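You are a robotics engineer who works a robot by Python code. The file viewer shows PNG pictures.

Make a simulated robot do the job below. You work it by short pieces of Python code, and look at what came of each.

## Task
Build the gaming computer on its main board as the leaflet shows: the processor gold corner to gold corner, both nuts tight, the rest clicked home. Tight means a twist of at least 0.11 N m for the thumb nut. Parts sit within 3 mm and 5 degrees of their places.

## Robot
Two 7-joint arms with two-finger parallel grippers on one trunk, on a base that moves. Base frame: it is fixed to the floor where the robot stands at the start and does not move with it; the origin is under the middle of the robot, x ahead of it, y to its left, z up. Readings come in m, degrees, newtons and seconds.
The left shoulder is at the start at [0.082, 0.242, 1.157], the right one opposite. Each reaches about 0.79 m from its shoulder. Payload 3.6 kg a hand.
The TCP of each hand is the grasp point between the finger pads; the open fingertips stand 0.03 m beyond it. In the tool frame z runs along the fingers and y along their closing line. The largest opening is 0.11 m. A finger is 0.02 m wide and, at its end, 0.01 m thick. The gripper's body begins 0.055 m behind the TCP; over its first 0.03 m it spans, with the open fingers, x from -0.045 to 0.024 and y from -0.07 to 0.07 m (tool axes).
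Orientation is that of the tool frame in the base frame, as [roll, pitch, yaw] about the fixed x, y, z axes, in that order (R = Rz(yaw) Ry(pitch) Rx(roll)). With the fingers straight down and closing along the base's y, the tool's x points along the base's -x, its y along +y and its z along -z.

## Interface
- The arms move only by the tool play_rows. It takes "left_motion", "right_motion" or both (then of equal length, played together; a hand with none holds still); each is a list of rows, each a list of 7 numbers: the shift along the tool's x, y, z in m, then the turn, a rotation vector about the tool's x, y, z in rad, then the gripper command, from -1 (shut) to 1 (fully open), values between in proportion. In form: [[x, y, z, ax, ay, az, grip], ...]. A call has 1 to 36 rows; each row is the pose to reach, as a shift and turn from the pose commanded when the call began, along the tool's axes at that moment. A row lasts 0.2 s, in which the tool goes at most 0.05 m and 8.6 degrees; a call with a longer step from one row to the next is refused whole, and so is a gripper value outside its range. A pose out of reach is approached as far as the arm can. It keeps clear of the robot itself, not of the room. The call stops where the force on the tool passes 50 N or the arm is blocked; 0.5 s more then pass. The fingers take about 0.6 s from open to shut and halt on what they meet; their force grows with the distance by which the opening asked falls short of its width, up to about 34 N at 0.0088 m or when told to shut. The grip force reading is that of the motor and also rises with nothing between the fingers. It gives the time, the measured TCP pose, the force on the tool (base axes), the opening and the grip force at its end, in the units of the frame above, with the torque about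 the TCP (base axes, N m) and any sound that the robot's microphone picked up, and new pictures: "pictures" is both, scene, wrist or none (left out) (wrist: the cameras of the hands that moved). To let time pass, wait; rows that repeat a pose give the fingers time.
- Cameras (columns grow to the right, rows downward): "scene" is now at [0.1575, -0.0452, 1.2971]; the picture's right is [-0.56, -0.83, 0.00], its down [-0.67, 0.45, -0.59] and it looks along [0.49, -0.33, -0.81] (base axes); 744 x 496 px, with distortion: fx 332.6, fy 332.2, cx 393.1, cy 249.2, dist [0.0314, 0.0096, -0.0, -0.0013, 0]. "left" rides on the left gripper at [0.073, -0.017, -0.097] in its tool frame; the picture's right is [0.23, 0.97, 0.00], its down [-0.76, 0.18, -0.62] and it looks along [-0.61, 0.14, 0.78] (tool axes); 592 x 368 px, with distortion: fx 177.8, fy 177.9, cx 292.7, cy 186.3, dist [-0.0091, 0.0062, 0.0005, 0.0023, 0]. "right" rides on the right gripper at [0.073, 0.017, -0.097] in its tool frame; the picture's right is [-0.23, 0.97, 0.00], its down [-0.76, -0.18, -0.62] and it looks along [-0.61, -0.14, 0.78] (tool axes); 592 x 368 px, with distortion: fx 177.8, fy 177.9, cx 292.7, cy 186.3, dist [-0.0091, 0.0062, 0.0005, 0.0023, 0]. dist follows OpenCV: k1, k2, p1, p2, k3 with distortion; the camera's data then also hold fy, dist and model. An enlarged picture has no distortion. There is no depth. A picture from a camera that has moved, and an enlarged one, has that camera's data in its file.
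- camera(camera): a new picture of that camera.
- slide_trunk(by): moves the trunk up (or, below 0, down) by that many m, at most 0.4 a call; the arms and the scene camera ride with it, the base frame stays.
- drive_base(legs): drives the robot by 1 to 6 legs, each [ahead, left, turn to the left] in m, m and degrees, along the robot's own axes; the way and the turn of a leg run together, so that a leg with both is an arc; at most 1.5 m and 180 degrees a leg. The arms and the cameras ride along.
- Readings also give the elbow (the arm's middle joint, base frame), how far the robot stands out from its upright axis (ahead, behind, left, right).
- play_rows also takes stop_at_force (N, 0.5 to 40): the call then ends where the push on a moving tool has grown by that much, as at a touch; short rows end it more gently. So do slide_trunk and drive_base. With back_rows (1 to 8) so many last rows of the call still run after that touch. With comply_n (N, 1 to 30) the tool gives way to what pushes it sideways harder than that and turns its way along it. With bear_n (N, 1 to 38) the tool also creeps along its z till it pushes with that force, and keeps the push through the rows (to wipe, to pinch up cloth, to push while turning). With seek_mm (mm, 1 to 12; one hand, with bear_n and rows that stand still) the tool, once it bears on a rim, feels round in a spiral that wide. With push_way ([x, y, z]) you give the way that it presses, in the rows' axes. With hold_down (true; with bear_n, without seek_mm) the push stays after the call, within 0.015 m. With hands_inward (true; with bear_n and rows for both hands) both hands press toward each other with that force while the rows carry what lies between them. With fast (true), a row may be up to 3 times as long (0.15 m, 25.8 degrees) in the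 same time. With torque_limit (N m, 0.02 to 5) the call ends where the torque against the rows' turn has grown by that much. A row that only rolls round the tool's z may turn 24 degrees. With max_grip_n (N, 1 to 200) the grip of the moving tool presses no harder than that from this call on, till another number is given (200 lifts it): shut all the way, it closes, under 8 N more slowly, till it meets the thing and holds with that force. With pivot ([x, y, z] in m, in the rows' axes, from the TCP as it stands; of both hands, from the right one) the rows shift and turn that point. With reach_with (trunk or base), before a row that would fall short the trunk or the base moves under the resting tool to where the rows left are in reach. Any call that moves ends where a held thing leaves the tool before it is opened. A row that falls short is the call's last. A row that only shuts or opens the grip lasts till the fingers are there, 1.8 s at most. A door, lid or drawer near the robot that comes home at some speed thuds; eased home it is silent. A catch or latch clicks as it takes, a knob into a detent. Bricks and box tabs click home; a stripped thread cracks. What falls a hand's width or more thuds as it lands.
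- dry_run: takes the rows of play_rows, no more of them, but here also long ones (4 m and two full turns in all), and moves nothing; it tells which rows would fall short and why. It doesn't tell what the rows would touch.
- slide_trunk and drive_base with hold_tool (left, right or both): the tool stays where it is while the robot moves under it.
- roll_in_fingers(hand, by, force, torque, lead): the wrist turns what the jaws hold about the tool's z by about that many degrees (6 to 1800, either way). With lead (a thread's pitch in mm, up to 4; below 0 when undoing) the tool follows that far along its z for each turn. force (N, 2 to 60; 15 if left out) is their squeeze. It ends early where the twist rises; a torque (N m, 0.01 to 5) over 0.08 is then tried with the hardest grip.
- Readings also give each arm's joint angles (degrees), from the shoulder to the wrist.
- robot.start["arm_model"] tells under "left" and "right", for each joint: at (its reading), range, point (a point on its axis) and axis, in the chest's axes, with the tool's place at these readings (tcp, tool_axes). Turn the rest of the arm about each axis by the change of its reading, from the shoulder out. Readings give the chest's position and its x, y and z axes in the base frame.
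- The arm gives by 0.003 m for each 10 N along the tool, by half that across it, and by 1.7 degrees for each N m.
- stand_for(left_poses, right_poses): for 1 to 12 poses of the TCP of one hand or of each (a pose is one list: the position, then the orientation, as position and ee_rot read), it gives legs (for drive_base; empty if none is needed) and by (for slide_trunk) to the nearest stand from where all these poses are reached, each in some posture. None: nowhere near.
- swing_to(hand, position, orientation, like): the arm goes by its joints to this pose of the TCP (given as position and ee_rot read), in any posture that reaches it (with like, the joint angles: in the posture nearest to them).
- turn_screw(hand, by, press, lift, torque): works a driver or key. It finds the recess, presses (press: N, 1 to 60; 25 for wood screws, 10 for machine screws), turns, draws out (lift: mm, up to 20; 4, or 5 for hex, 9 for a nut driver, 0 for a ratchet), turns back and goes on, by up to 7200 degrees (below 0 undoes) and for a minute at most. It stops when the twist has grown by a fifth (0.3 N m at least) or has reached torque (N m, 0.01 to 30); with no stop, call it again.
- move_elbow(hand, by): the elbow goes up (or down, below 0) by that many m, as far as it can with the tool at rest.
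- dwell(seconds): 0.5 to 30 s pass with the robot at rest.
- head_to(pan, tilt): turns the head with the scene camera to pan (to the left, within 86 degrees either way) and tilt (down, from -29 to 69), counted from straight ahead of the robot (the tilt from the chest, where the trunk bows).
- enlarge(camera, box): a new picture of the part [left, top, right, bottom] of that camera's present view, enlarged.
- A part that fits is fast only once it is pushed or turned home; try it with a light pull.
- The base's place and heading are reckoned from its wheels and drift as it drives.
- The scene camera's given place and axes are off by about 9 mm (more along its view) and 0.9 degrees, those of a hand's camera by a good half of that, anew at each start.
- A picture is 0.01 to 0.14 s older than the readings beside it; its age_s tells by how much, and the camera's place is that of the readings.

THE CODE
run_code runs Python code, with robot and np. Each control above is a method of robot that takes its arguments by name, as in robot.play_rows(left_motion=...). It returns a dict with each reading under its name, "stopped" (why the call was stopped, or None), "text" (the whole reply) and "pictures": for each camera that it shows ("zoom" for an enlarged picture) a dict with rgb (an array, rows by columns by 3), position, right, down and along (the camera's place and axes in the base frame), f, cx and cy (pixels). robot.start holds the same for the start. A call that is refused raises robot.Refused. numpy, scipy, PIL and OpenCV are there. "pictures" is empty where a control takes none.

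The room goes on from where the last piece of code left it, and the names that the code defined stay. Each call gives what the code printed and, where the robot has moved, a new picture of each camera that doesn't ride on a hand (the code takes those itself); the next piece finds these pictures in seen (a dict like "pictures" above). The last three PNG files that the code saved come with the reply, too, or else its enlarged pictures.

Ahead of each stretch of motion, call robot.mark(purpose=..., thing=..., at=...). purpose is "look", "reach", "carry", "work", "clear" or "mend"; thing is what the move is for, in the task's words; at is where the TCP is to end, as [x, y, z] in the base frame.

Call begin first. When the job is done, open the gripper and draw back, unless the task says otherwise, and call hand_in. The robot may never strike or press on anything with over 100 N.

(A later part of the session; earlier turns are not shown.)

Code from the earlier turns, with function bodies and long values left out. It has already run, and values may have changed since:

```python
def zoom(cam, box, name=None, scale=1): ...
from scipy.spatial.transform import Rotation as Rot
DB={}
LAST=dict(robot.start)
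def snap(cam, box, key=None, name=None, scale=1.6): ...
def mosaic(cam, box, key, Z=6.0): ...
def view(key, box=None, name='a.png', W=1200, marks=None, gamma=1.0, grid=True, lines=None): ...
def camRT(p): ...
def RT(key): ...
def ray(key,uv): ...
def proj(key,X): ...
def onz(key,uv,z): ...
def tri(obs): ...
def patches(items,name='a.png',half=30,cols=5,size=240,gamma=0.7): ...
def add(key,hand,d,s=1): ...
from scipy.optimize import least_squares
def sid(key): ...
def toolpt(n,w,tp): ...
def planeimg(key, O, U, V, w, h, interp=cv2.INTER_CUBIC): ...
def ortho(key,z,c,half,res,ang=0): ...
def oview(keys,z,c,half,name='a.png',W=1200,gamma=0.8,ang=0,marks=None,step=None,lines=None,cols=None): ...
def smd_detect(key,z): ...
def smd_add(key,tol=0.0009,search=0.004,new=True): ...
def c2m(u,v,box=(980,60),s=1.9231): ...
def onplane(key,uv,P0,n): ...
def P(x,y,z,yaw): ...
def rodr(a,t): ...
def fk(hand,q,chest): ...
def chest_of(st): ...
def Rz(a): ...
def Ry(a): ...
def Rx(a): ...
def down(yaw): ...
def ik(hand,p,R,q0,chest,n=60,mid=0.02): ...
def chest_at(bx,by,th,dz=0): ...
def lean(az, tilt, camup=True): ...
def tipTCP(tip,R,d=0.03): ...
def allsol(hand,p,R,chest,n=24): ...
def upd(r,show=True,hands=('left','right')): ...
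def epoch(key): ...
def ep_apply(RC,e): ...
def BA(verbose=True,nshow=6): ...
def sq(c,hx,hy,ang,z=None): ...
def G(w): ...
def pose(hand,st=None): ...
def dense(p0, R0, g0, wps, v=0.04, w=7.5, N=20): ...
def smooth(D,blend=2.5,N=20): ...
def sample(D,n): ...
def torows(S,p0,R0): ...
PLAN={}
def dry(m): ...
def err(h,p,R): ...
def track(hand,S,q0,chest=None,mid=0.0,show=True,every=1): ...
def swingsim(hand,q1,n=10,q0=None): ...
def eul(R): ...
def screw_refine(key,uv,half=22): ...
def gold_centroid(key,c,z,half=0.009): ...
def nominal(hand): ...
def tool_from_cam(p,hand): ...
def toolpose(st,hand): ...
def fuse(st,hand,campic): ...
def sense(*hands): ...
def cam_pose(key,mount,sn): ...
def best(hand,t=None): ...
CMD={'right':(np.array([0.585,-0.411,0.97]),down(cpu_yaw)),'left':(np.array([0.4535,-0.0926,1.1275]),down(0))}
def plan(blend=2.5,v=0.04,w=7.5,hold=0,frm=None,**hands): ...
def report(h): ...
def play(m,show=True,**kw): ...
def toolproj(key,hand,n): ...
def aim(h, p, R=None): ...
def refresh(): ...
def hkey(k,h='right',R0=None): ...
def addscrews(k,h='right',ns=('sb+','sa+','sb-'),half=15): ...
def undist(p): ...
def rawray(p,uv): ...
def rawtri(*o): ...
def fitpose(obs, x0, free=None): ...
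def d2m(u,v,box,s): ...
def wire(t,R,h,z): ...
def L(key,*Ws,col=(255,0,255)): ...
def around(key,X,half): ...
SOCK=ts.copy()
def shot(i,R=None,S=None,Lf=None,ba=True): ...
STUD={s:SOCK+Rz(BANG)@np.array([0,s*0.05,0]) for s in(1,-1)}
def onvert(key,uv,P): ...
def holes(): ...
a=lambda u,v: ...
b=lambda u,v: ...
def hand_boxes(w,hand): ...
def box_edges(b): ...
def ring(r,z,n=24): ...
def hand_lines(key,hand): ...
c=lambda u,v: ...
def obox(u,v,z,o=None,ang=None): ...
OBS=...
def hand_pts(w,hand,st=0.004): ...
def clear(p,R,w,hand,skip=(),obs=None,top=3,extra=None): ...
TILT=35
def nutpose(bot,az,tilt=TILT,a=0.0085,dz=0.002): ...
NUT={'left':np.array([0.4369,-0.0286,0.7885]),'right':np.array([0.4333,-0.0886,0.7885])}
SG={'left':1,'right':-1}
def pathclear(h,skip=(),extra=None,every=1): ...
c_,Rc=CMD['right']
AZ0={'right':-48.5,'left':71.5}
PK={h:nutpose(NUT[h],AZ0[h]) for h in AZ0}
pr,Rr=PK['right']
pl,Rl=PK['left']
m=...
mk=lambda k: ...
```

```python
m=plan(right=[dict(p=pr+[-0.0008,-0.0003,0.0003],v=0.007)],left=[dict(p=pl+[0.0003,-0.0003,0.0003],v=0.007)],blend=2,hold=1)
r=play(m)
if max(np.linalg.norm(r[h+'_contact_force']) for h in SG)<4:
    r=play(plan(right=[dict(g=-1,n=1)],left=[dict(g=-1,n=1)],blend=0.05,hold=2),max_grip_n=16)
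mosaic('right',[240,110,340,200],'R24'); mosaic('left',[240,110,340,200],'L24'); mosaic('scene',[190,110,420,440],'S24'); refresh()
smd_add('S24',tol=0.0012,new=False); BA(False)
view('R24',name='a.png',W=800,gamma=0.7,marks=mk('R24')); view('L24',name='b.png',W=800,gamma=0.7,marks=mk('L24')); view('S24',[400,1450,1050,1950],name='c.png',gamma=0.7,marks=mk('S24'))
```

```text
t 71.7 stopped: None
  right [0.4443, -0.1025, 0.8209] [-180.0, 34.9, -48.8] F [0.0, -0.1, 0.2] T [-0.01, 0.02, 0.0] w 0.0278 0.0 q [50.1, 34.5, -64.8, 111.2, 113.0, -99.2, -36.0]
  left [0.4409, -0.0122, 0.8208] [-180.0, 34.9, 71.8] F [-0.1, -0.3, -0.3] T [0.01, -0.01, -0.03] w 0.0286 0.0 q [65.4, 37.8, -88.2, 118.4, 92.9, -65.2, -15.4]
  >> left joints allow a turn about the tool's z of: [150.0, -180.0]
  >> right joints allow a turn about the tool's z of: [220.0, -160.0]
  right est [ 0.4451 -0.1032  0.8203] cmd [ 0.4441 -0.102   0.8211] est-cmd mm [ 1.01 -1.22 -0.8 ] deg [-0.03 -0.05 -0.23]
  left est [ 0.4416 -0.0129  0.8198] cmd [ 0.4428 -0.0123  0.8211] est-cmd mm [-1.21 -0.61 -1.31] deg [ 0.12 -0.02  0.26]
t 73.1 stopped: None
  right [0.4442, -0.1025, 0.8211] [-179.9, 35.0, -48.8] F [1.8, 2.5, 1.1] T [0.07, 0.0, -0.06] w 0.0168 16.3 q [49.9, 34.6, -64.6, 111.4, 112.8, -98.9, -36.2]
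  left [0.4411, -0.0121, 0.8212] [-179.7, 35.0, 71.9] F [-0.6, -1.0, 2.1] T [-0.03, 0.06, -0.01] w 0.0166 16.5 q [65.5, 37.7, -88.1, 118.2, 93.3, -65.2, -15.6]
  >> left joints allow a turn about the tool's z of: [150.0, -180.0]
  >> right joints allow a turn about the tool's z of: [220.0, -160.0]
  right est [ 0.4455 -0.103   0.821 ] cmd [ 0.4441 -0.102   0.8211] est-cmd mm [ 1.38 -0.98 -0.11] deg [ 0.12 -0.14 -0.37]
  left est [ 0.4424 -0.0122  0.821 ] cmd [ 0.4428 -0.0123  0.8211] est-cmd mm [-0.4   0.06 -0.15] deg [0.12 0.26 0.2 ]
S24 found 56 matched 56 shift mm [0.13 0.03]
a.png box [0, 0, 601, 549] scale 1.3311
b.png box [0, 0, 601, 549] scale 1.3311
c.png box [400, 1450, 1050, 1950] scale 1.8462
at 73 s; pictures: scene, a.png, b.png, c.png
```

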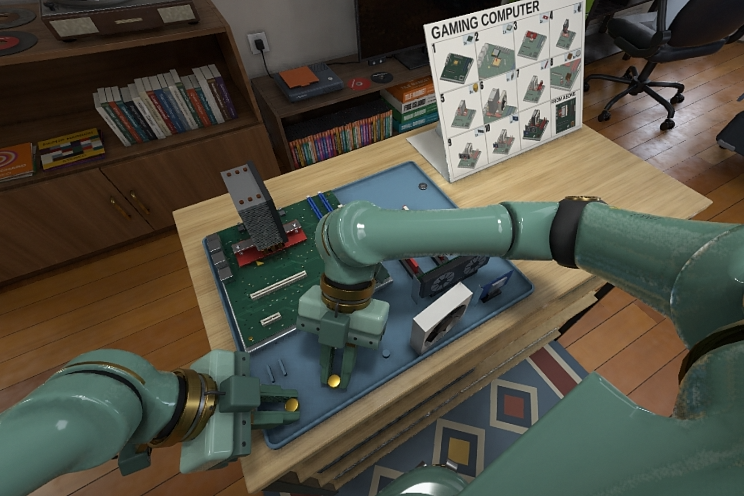

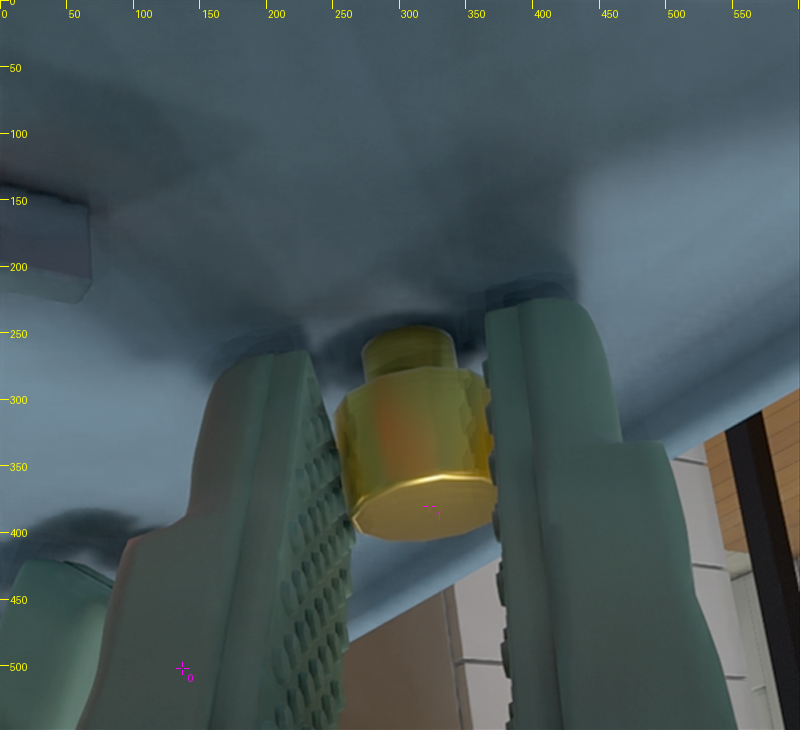

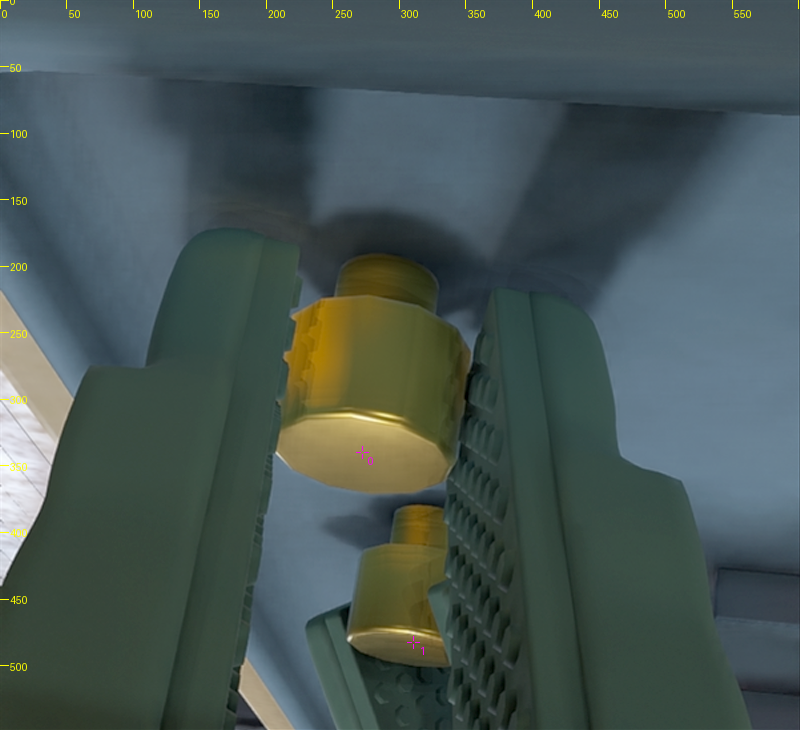

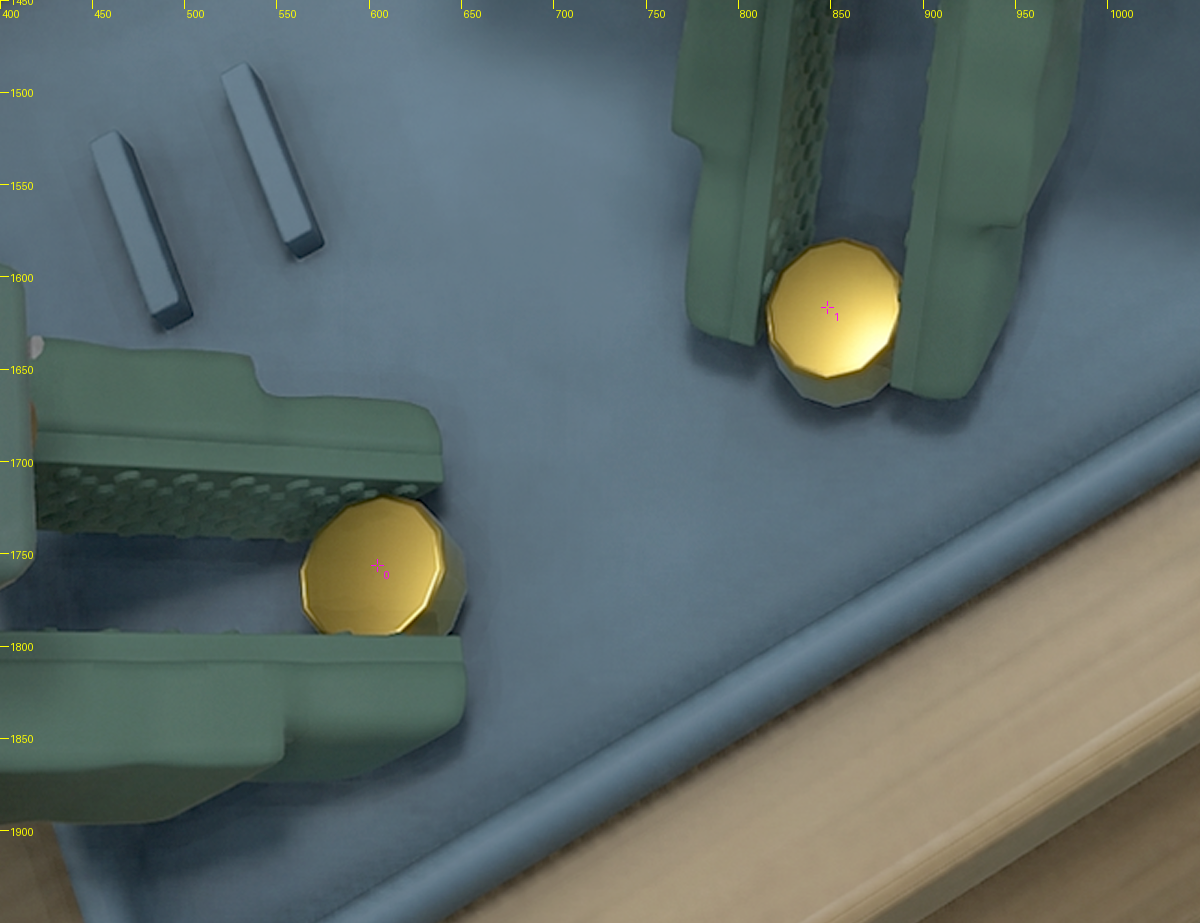

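```python
def circ(r,z,n=48,ph=0): t=np.linspace(0,2*np.pi,n+1)+ph; return np.stack([r*np.cos(t),r*np.sin(t),0*t+z],1)
NH,NK,NR,Nr=0.018,0.006,0.0086,0.005
def nutwire(t,R): return [circ(NR,NH-0.0004)@R.T+t,circ(NR,NK+0.0003)@R.T+t,circ(Nr,0)@R.T+t]
def fitcircles(obs,x0,free,extra=None):
    # obs: (key, radius, z, [uv...]); x = t(3), rx, ry
    x0=np.array(x0,float)
    def f(y):
        x=x0.copy(); x[free]=y; R=Rot.from_rotvec([x[3],x[4],0]).as_matrix(); out=[]
        for k,r_,z,uvs in obs:
            P_=proj(k,circ(r_,z,360)@R.T+x[:3]); A_,B_=P_[:-1],P_[1:]
            for uv in uvs:
                i=np.linalg.norm((A_+B_)/2-uv,axis=1).argmin(); d=B_[i]-A_[i]; out.append((d[0]*(uv-A_[i])[1]-d[1]*(uv-A_[i])[0])/np.linalg.norm(d))
        return np.array(out)
    s=least_squares(f,x0[free],x_scale=[1e-3 if i<3 else 1e-1 for i in free],diff_step=1e-5); x=x0.copy(); x[free]=s.x
    print('res',np.round(s.fun,1)); return x[:3],Rot.from_rotvec([x[3],x[4],0]).as_matrix()
a=lambda *P_:[d2m(u,v,(0,0),1.3311) for u,v in P_]; s_=lambda *P_:[d2m(u,v,(400,1450),1.8462) for u,v in P_]
obsR=[('R24',NR,NH-.0004,a((352,514),(362,532),(410,541),(460,536),(493,516),(440,475),(392,483),(478,478))),('R24',NR,NK+.0003,a((431,366),(386,373),(347,395),(474,371))),('R24',Nr,0,a((410,326),(378,334),(443,332))),
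('S24',NR,NH-.0004,s_((842,238),(805,248),(777,279),(767,317),(779,350),(800,371),(828,379),(862,371),(888,348),(901,300),(880,250))),('S24',NR,NK+.0003,s_((837,407),(803,396),(868,398)))]
obsL=[('L24',NR,NH-.0004,a((277,453),(300,475),(370,492),(430,486),(455,468),(350,412),(395,418),(435,440),(308,419))),('L24',NR,NK+.0003,a((377,295),(330,298),(296,313),(425,310),(460,335))),('L24',Nr,0,a((388,254),(350,263),(425,265))),
('S24',NR,NH-.0004,s_((383,495),(345,507),(314,537),(300,577),(307,612),(417,503),(438,531),(445,567),(434,604))),('S24',NR,NK+.0003,s_((467,590),(461,555),(454,624)))]
NP={}
for h,obs in(('right',obsR),('left',obsL)):
    t,R=fitcircles(obs,np.r_[NUT[h],0.001,0.001],[0,1,2,3,4]); NP[h]=(t,R); print(h,t,'axis',np.round(np.degrees(R[:2,2]),1))
lines=lambda k:L(k,*nutwire(*NP['right']),*nutwire(*NP['left']))
view('R24',[200,200,420,440],name='a.png',W=700,gamma=0.7,lines=lines('R24')); view('L24',[160,160,380,400],name='b.png',W=700,gamma=0.7,lines=lines('L24')); view('S24',[520,1550,920,1850],name='c.png',gamma=0.7,lines=lines('S24'))
```

```text
res [ 0.1  2.7  3.4  4.5 -1.2 -2.4 -0.3 -5.   1.5  2.5  1.8  0.4  3.8  5.1  0.7  0.2 -0.3 -1.6 -1.4 -2.3 -0.9  0.4  1.3  1.5  0.3  1.5  2.9  1.8  2.2]
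right [ 0.4332 -0.0888  0.7889] axis [-0.7 -0.8]
res [ 0.7  4.4  3.7  2.7  2.6 -0.6  0.7 -2.4 -4.4  3.2  1.7  1.2  1.2  0.6  4.4 -0.1  5.7 -1.2 -1.  -0.1  0.6  0.4 -0.7 -1.2  0.8  2.3  2.5  0.6  2.2]
left [ 0.4368 -0.0278  0.7891] axis [ 0.8 -0.8]
a.png box [200, 200, 420, 440] scale 3.1818
b.png box [160, 160, 380, 400] scale 3.1818
c.png box [520, 1550, 920, 1850] scale 3.0000
at 73 s; pictures: a.png, b.png, c.png
```

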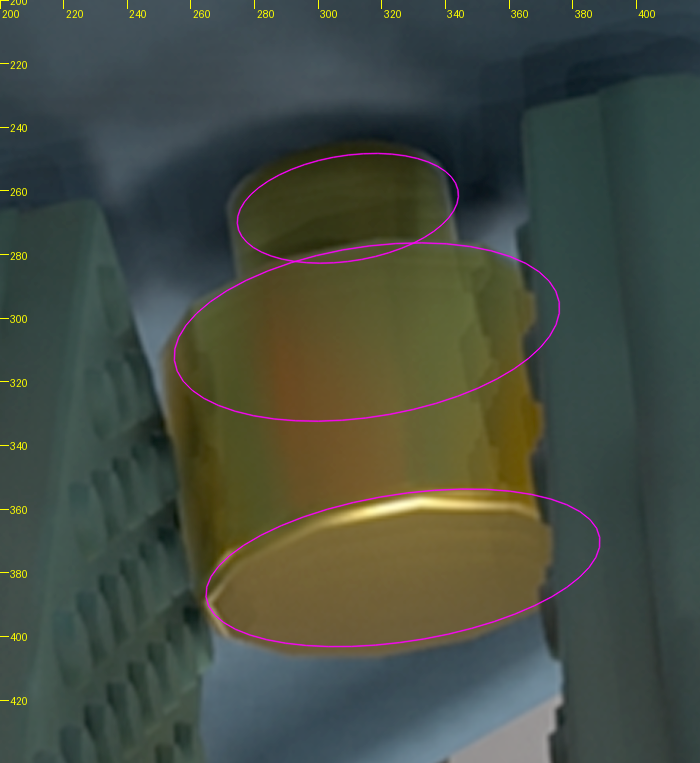

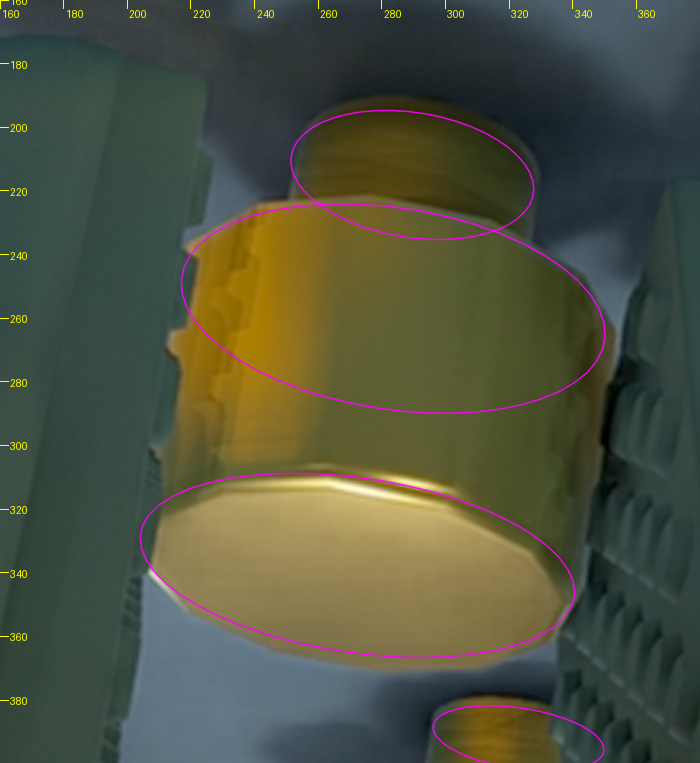

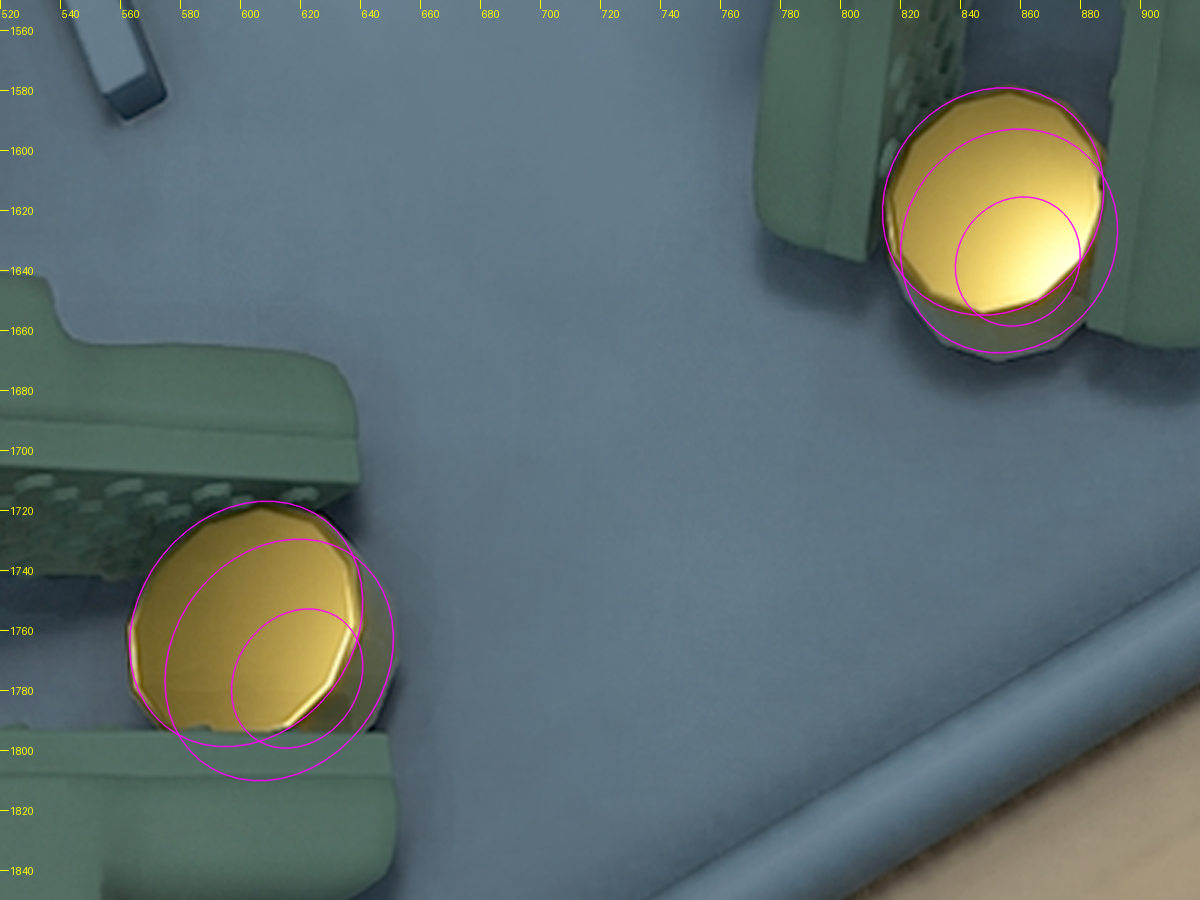

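```python
NB={}  # nut bottom in tool frame
for h in SG:
    pe,Re=best(h); NB[h]=Re.T@(NP[h][0]-[0,0,0.0004]-pe); NB[h][1]=0; print(h,NB[h],PK[h][1].T@(NUT[h]-PK[h][0]))
def npose(h,bot,az):
    R=lean(az,TILT,False); return dict(p=np.asarray(bot)-R@NB[h],R=R)
def nutpts(h):
    R=lean(0,TILT,False); return np.vstack([circ(.009,.006,16),circ(.009,.019,16),circ(.005,0,8)])@R+NB[h]
AZS={'right':-66,'left':132}; AZE={'right':-126,'left':72}
ST={h:STUD[SG[h]][:2].copy() for h in SG}
m=plan(right=[dict(**npose('right',NUT['right']+[0,0,0.035],AZ0['right']),v=0.014),dict(**npose('right',[0.49,-0.12,0.868],-52),v=0.03),dict(**npose('right',[0.62,-0.18,0.868],-62),v=0.035),dict(**npose('right',np.r_[ST['right']+[-0.002,-0.006],0.858],AZS['right']),v=0.025),dict(**npose('right',np.r_[ST['right'],0.846],AZS['right']),v=0.006)],
       left=[dict(**npose('left',NUT['left']+[0,0,0.035],AZ0['left']),v=0.014),dict(**npose('left',[0.49,-0.025,0.868],84),v=0.03),dict(**npose('left',[0.62,-0.032,0.868],115),v=0.035),dict(**npose('left',np.r_[ST['left']+[-0.002,0.006],0.858],AZS['left']),v=0.025),dict(**npose('left',np.r_[ST['left'],0.846],AZS['left']),v=0.006)],hold=1)
for h in SG:
    PLAN[h][:,7]=G(0.017); pathclear(h,extra=nutpts(h),skip=('floor',))
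dry(m)
```

```text
left [0.005  0.     0.0359] [ 0.0042 -0.      0.0365]
right [0.0033 0.     0.0374] [ 0.0042 -0.      0.0365]
left [(1, 61.4, 'board', 'body'), (2, 67.0, 'board', 'body'), (3, 76.6, 'board', 'body'), (4, 80.5, 'board', 'fin'), (5, 74.6, 'board', 'tip'), (6, 65.3, 'board', 'tip'), (7, 59.1, 'board', 'tip'), (8, 56.1, 'board', 'held'), (9, 56.0, 'board', 'held'), (10, 45.1, 'pcie', 'held'), (11, 42.6, 'pcie', 'held'), (12, 33.7, 'fins', 'tip'), (13, 20.7, 'fins', 'tip'), (14, 16.6, 'fins', 'tip'), (15, 13.3, 'fins', 'tip'), (16, 10.9, 'fins', 'tip'), (17, 8.3, 'base', 'tip'), (18, 7.5, 'base', 'tip'), (19, 7.5, 'base', 'tip')]
right [(1, 28.0, 'gpu', 'cam'), (2, 28.2, 'gpu', 'cam'), (3, 29.1, 'gpu', 'cam'), (4, 31.2, 'gpu', 'cam'), (5, 37.7, 'gpu', 'cam'), (6, 56.5, 'gpu', 'cam'), (7, 58.1, 'board', 'tip'), (8, 47.6, 'frame', 'body'), (9, 32.2, 'frame', 'body'), (10, 30.9, 'frame', 'body'), (11, 32.7, 'frame', 'tip'), (12, 25.5, 'frame', 'tip'), (13, 19.7, 'frame', 'tip'), (14, 14.3, 'frame', 'tip'), (15, 10.2, 'frame', 'tip'), (16, 7.5, 'frame', 'tip'), (17, 6.0, 'frame', 'tip'), (18, 5.5, 'frame', 'tip'), (19, 5.5, 'frame', 'tip')]
rows 19 | every row is in reach
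at 73 s; pictures: scene
```

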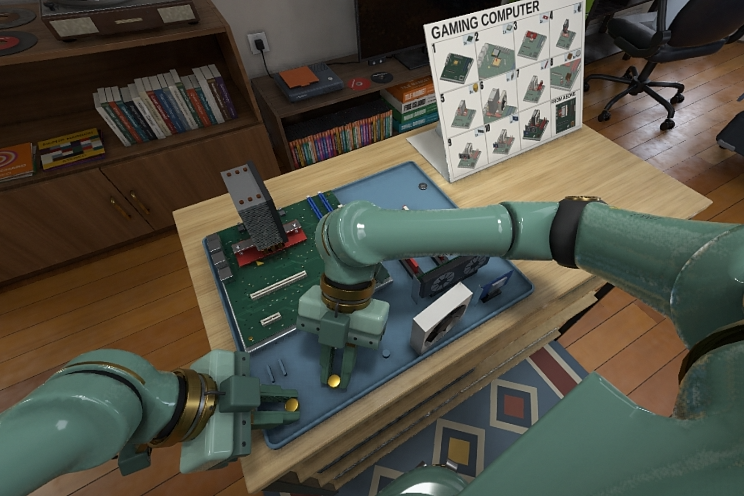

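```python
robot.mark(purpose='carry',thing='thumb nuts',at=[float(x) for x in npose('right',np.r_[ST['right'],0.841],AZS['right'])['p']])
r=play(m)
shot(25,R=[120,0,480,215],S=[195,160,400,360],Lf=[120,0,480,215]); report('right'); report('left')
def nutnow(h):
    pe,Re=best(h); return pe+Re@NB[h], Re@lean(0,TILT,False).T
def nutviews(i,half=150):
    for k,n,h in(('R','a.png','right'),('L','b.png','left')):
        if k+str(i) in DB:
            view(k+str(i),around(k+str(i),np.r_[ST[h],0.848],half),n,W=800,gamma=0.7,lines=L(k+str(i),*nutwire(*nutnow(h)))+L(k+str(i),np.array([np.r_[ST[h],0.8363],np.r_[ST[h],0.8418]]),circ(.0025,0.8363)+np.r_[ST[h],0],col=(0,255,255)))
    k='S'+str(i)
    if k in DB: view(k,around(k,np.r_[SOCK[:2],0.85],250),'c.png',gamma=0.7,lines=L(k,*nutwire(*nutnow('right')),*nutwire(*nutnow('left'))))
    for h in SG: print(h,'nut-stud mm',np.round((nutnow(h)[0]-np.r_[ST[h],0.8363])*1e3,2))
nutviews(25)
```

```text
t 77.0 stopped: None
  right [0.7107, -0.1744, 0.8781] [-179.7, 34.8, -65.8] F [0.0, -0.2, -0.5] T [0.0, -0.01, -0.02] w 0.0168 16.4 q [76.1, 17.6, -57.8, 44.4, 128.2, -111.7, -56.9]
  left [0.6975, -0.0452, 0.8771] [179.8, 34.7, 132.0] F [-0.2, -0.1, 0.1] T [-0.02, -0.04, 0.01] w 0.0166 16.3 q [77.5, 20.0, -81.1, 85.2, 75.7, -65.5, 37.3]
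  >> left joints allow a turn about the tool's z of: [210.0, -140.0]
  >> right joints allow a turn about the tool's z of: [240.0, -120.0]
  right est [ 0.7108 -0.1751  0.8778] cmd [ 0.71   -0.1743  0.8785] est-cmd mm [ 0.79 -0.77 -0.7 ] deg [-0.05 -0.22 -0.02]
  left est [ 0.6976 -0.044   0.8774] cmd [ 0.6974 -0.0451  0.8783] est-cmd mm [ 0.25  1.08 -0.83] deg [0.32 0.08 0.17]
R25 found 53 matched 53 shift mm [-0.7  -0.62]
S25 found 70 matched 70 shift mm [0.   0.07]
L25 found 22 matched 22 shift mm [-0.36 -0.78]
  right est [ 0.7103 -0.1757  0.8779] cmd [ 0.71   -0.1743  0.8785] est-cmd mm [ 0.24 -1.35 -0.57] deg [-0.03 -0.24  0.05]
  left est [ 0.6973 -0.0446  0.8776] cmd [ 0.6974 -0.0451  0.8783] est-cmd mm [-0.1   0.51 -0.69] deg [0.33 0.06 0.17]
a.png box [888, 791, 1188, 1091] scale 2.6667
b.png box [862, 741, 1162, 1041] scale 2.6667
c.png box [160, 175, 660, 675] scale 2.0000
left nut-stud mm [-0.1   0.73  8.93]
right nut-stud mm [ 0.36 -1.38  9.09]
at 77 s; pictures: scene, a.png, b.png, c.png
```

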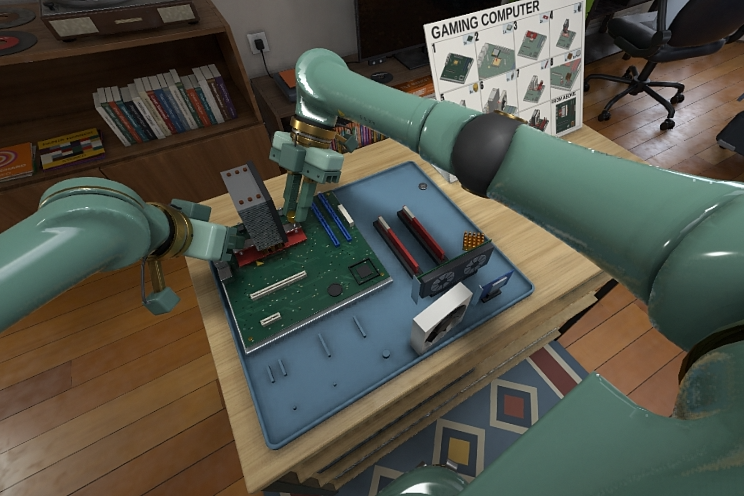

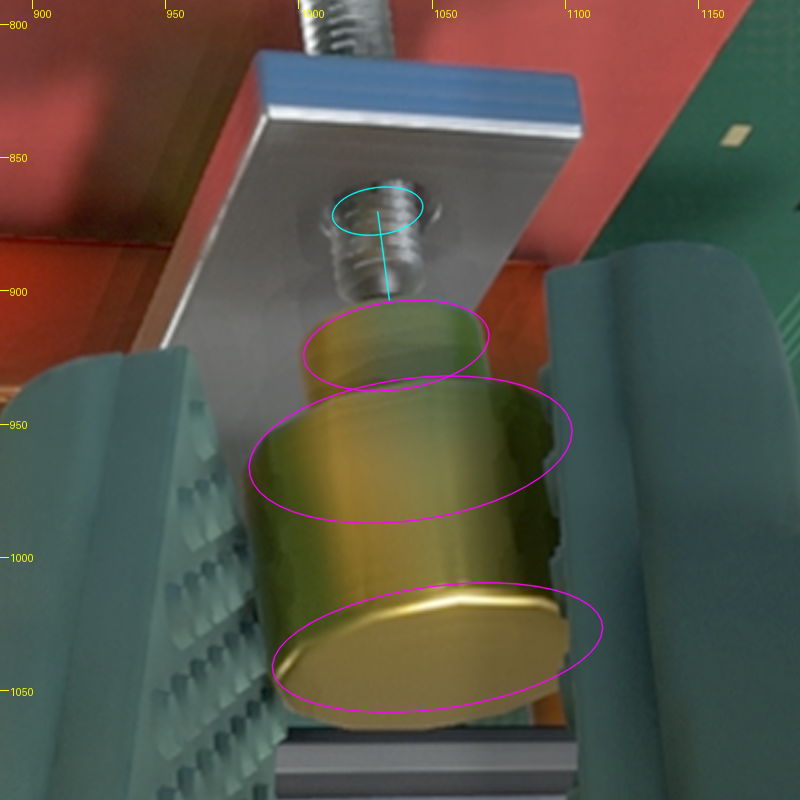

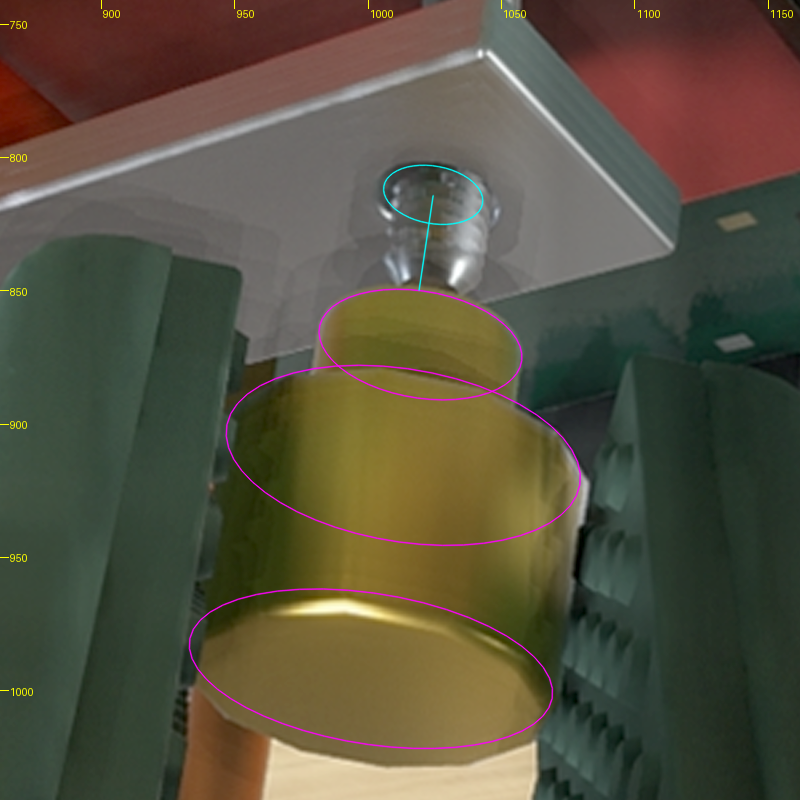

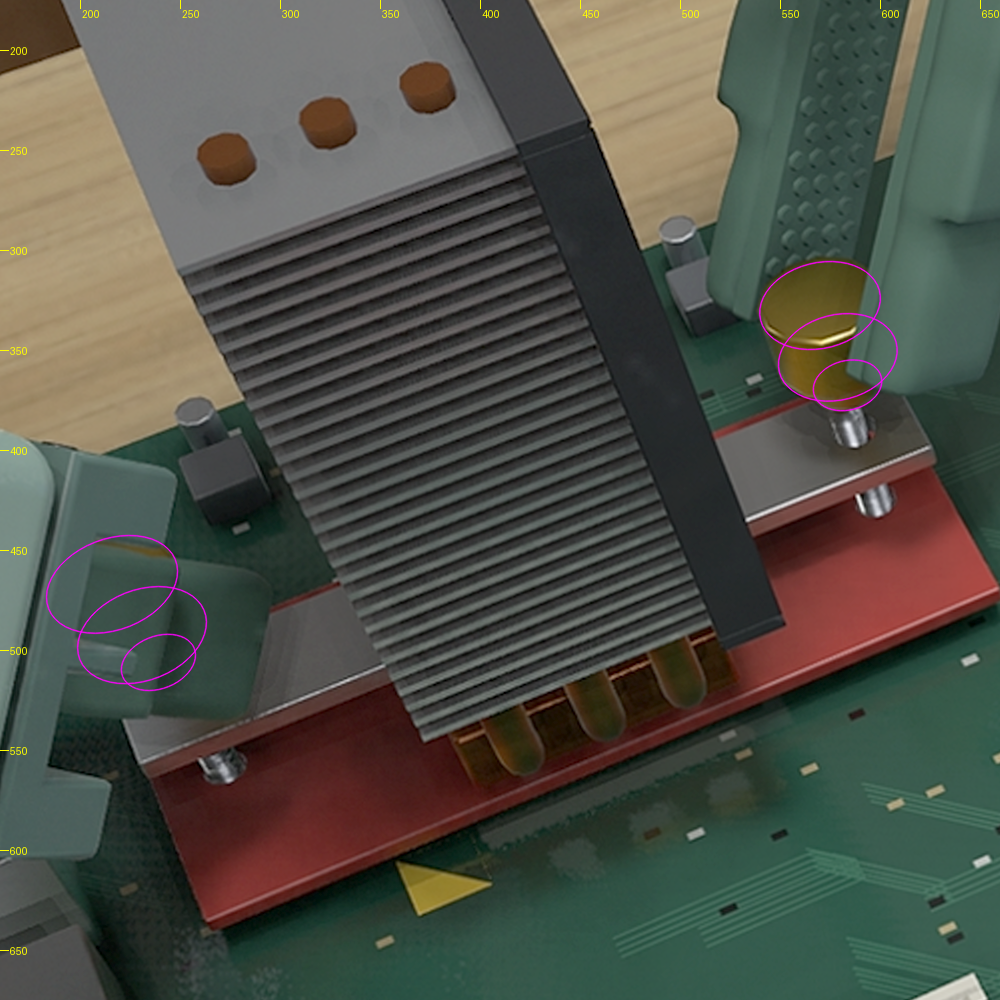

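```python
def sh(h,d,**kw): return dict(p=CMD[h][0]+np.array(d)*1e-3,**kw)
m=plan(right=[sh('right',[-0.3,1.0,-2],n=2),sh('right',[-0.3,1.0,-5.7],v=0.0013)],left=[sh('left',[0.4,-0.3,-2],n=2),sh('left',[0.4,-0.3,-5.5],v=0.0013)],blend=1.2,hold=3)
r=play(m)
shot(26,R=[120,0,480,215],S=[195,160,400,360],Lf=[120,0,480,215]); report('right'); report('left'); nutviews(26)
```

```text
t 78.9 stopped: None
  right [0.7096, -0.1745, 0.8734] [-179.9, 34.9, -66.0] F [-1.5, 0.3, 0.1] T [0.04, 0.04, 0.0] w 0.0168 16.2 q [75.8, 17.1, -57.8, 43.7, 127.7, -111.3, -57.6]
  left [0.6975, -0.0443, 0.8719] [179.8, 34.8, 132.0] F [3.6, 0.8, 0.6] T [0.0, 0.0, -0.01] w 0.0166 16.1 q [76.9, 19.9, -81.2, 84.9, 75.0, -65.0, 37.0]
  >> left joints allow a turn about the tool's z of: [210.0, -140.0]
  >> right joints allow a turn about the tool's z of: [240.0, -120.0]
  right est [ 0.7097 -0.1744  0.8727] cmd [ 0.7097 -0.1733  0.8728] est-cmd mm [-0.02 -1.09 -0.05] deg [-0.05 -0.14  0.01]
  left est [ 0.6973 -0.0444  0.8729] cmd [ 0.6978 -0.0454  0.8728] est-cmd mm [-0.48  1.    0.09] deg [0.23 0.02 0.14]
R26 found 52 matched 52 shift mm [-0.1   1.18]
S26 found 69 matched 69 shift mm [0.28 0.06]
L26 found 20 matched 20 shift mm [ 0.21 -0.11]
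  right est [ 0.7101 -0.1739  0.8731] cmd [ 0.7097 -0.1733  0.8728] est-cmd mm [ 0.36 -0.55  0.33] deg [-0.02 -0.15  0.06]
  left est [ 0.6974 -0.0446  0.8728] cmd [ 0.6978 -0.0454  0.8728] est-cmd mm [-0.41  0.77  0.01] deg [0.25 0.01 0.21]
a.png box [894, 816, 1194, 1116] scale 2.6667
b.png box [857, 773, 1157, 1073] scale 2.6667
c.png box [160, 175, 660, 675] scale 2.0000
left nut-stud mm [0.03 0.65 4.16]
right nut-stud mm [0.12 0.43 4.3 ]
at 79 s; pictures: scene, a.png, b.png, c.png
```

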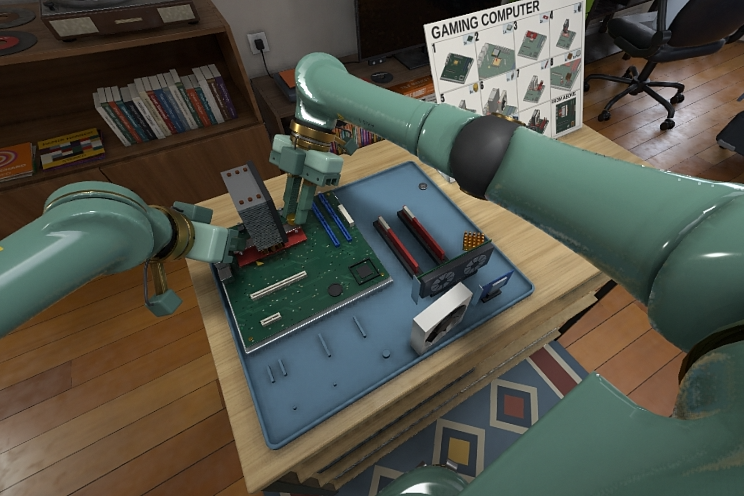

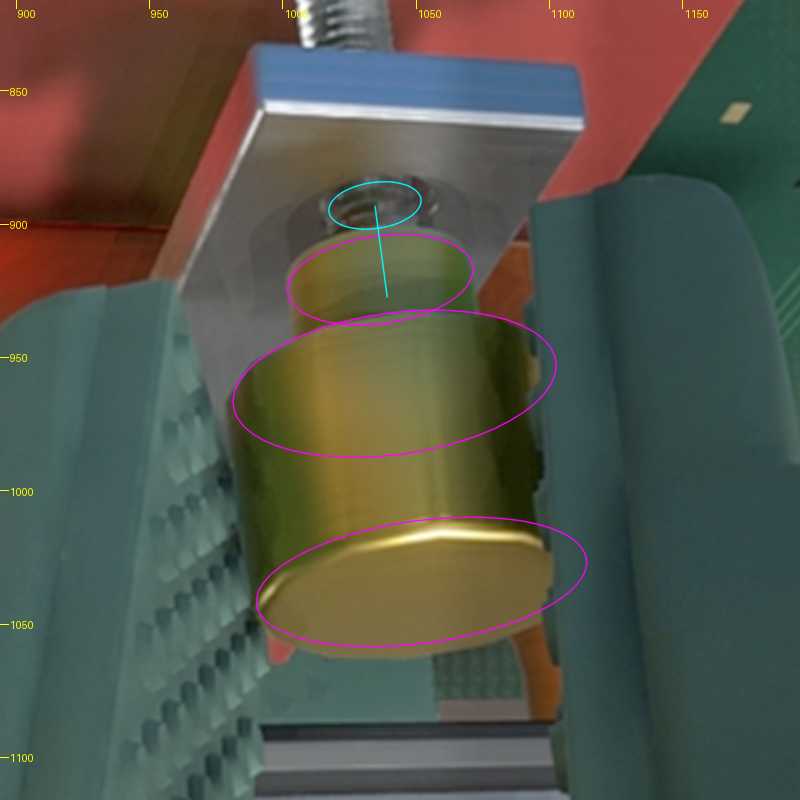

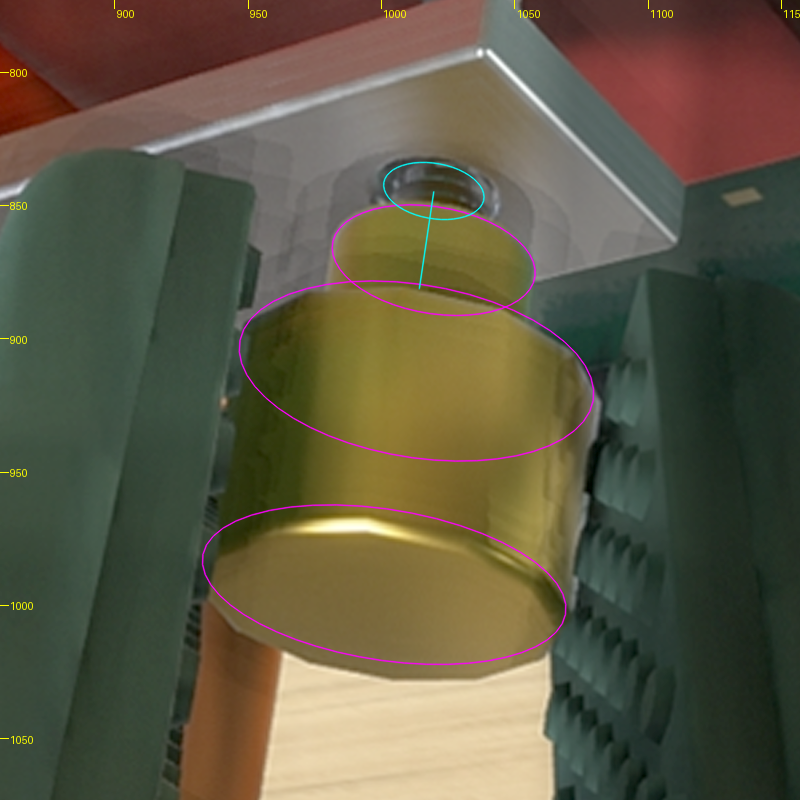

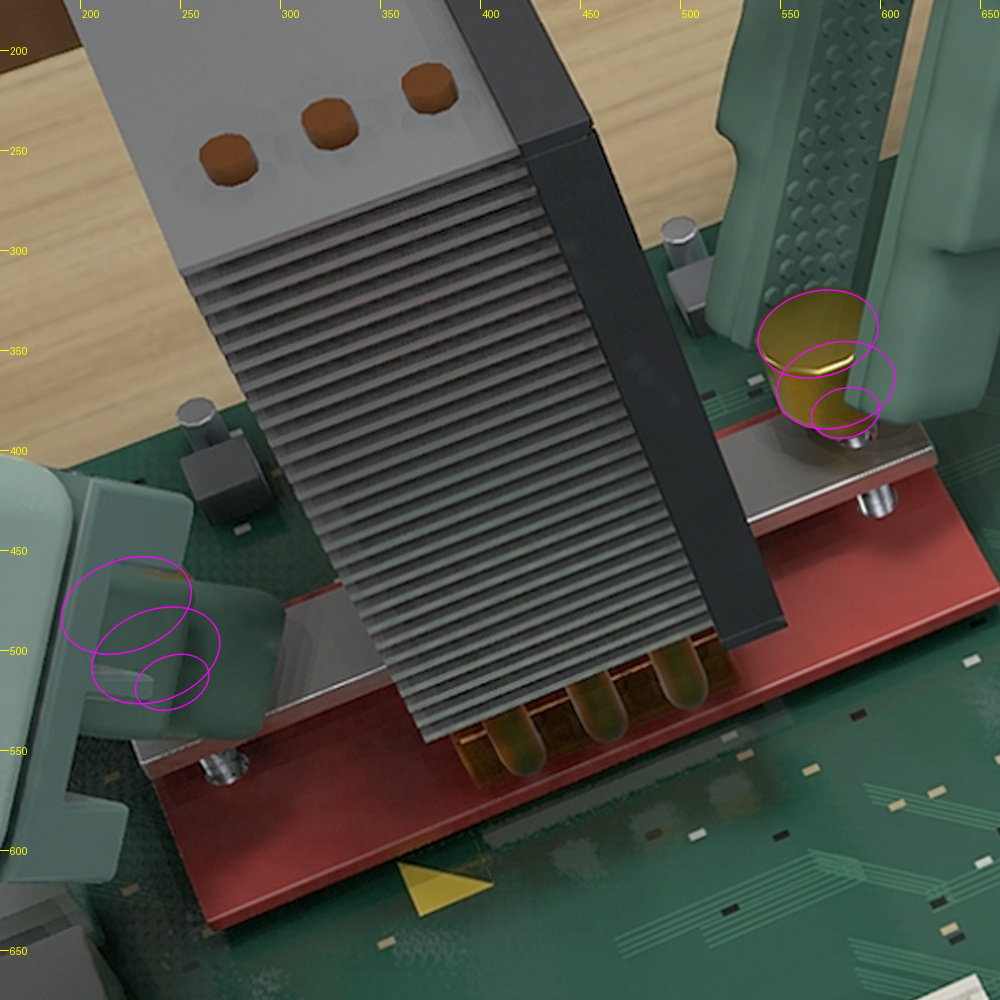

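```python
robot.mark(purpose='work',thing='thumb nuts',at=[float(x) for x in CMD['right'][0]])
m=plan(right=[sh('right',[-0.2,0,-2.2],n=2)],left=[sh('left',[0.5,0.1,-2.0],n=2)],blend=1,hold=3)
r=play(m)
shot(27,R=[120,0,480,215],Lf=[120,0,480,215]); report('right'); report('left'); nutviews(27)
```

```text
t 80.2 stopped: None
  right [0.7096, -0.1746, 0.8734] [-179.8, 35.0, -65.8] F [0.5, 1.3, 2.8] T [0.04, 0.1, -0.02] w 0.0168 16.0 q [75.8, 17.1, -57.7, 43.4, 127.7, -111.2, -57.9]
  left [0.6975, -0.0442, 0.8719] [180.0, 34.9, 132.1] F [-0.3, 0.8, 3.1] T [-0.01, -0.04, 0.0] w 0.0166 15.8 q [76.9, 19.8, -81.2, 84.7, 75.1, -64.8, 36.7]
  >> left joints allow a turn about the tool's z of: [210.0, -140.0]
  >> right joints allow a turn about the tool's z of: [240.0, -120.0]
  right est [ 0.7097 -0.1741  0.8733] cmd [ 0.7095 -0.1733  0.8706] est-cmd mm [ 0.15 -0.75  2.74] deg [ 0.14 -0.13  0.02]
  left est [ 0.6973 -0.0443  0.8728] cmd [ 0.6983 -0.0453  0.8708] est-cmd mm [-0.97  1.02  2.07] deg [0.09 0.03 0.11]
R27 found 52 matched 52 shift mm [ 0.89 -0.42]
L27 found 20 matched 20 shift mm [0.12 0.03]
  right est [ 0.71   -0.174   0.8731] cmd [ 0.7095 -0.1733  0.8706] est-cmd mm [ 0.49 -0.63  2.49] deg [ 0.12 -0.18  0.  ]
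  left est [ 0.6974 -0.0445  0.8727] cmd [ 0.6983 -0.0453  0.8708] est-cmd mm [-0.9   0.76  1.96] deg [0.13 0.02 0.15]
a.png box [894, 816, 1194, 1116] scale 2.6667
b.png box [857, 773, 1157, 1073] scale 2.6667
left nut-stud mm [0.02 0.66 4.13]
right nut-stud mm [0.1  0.44 4.3 ]
at 80 s; pictures: scene, a.png, b.png
```

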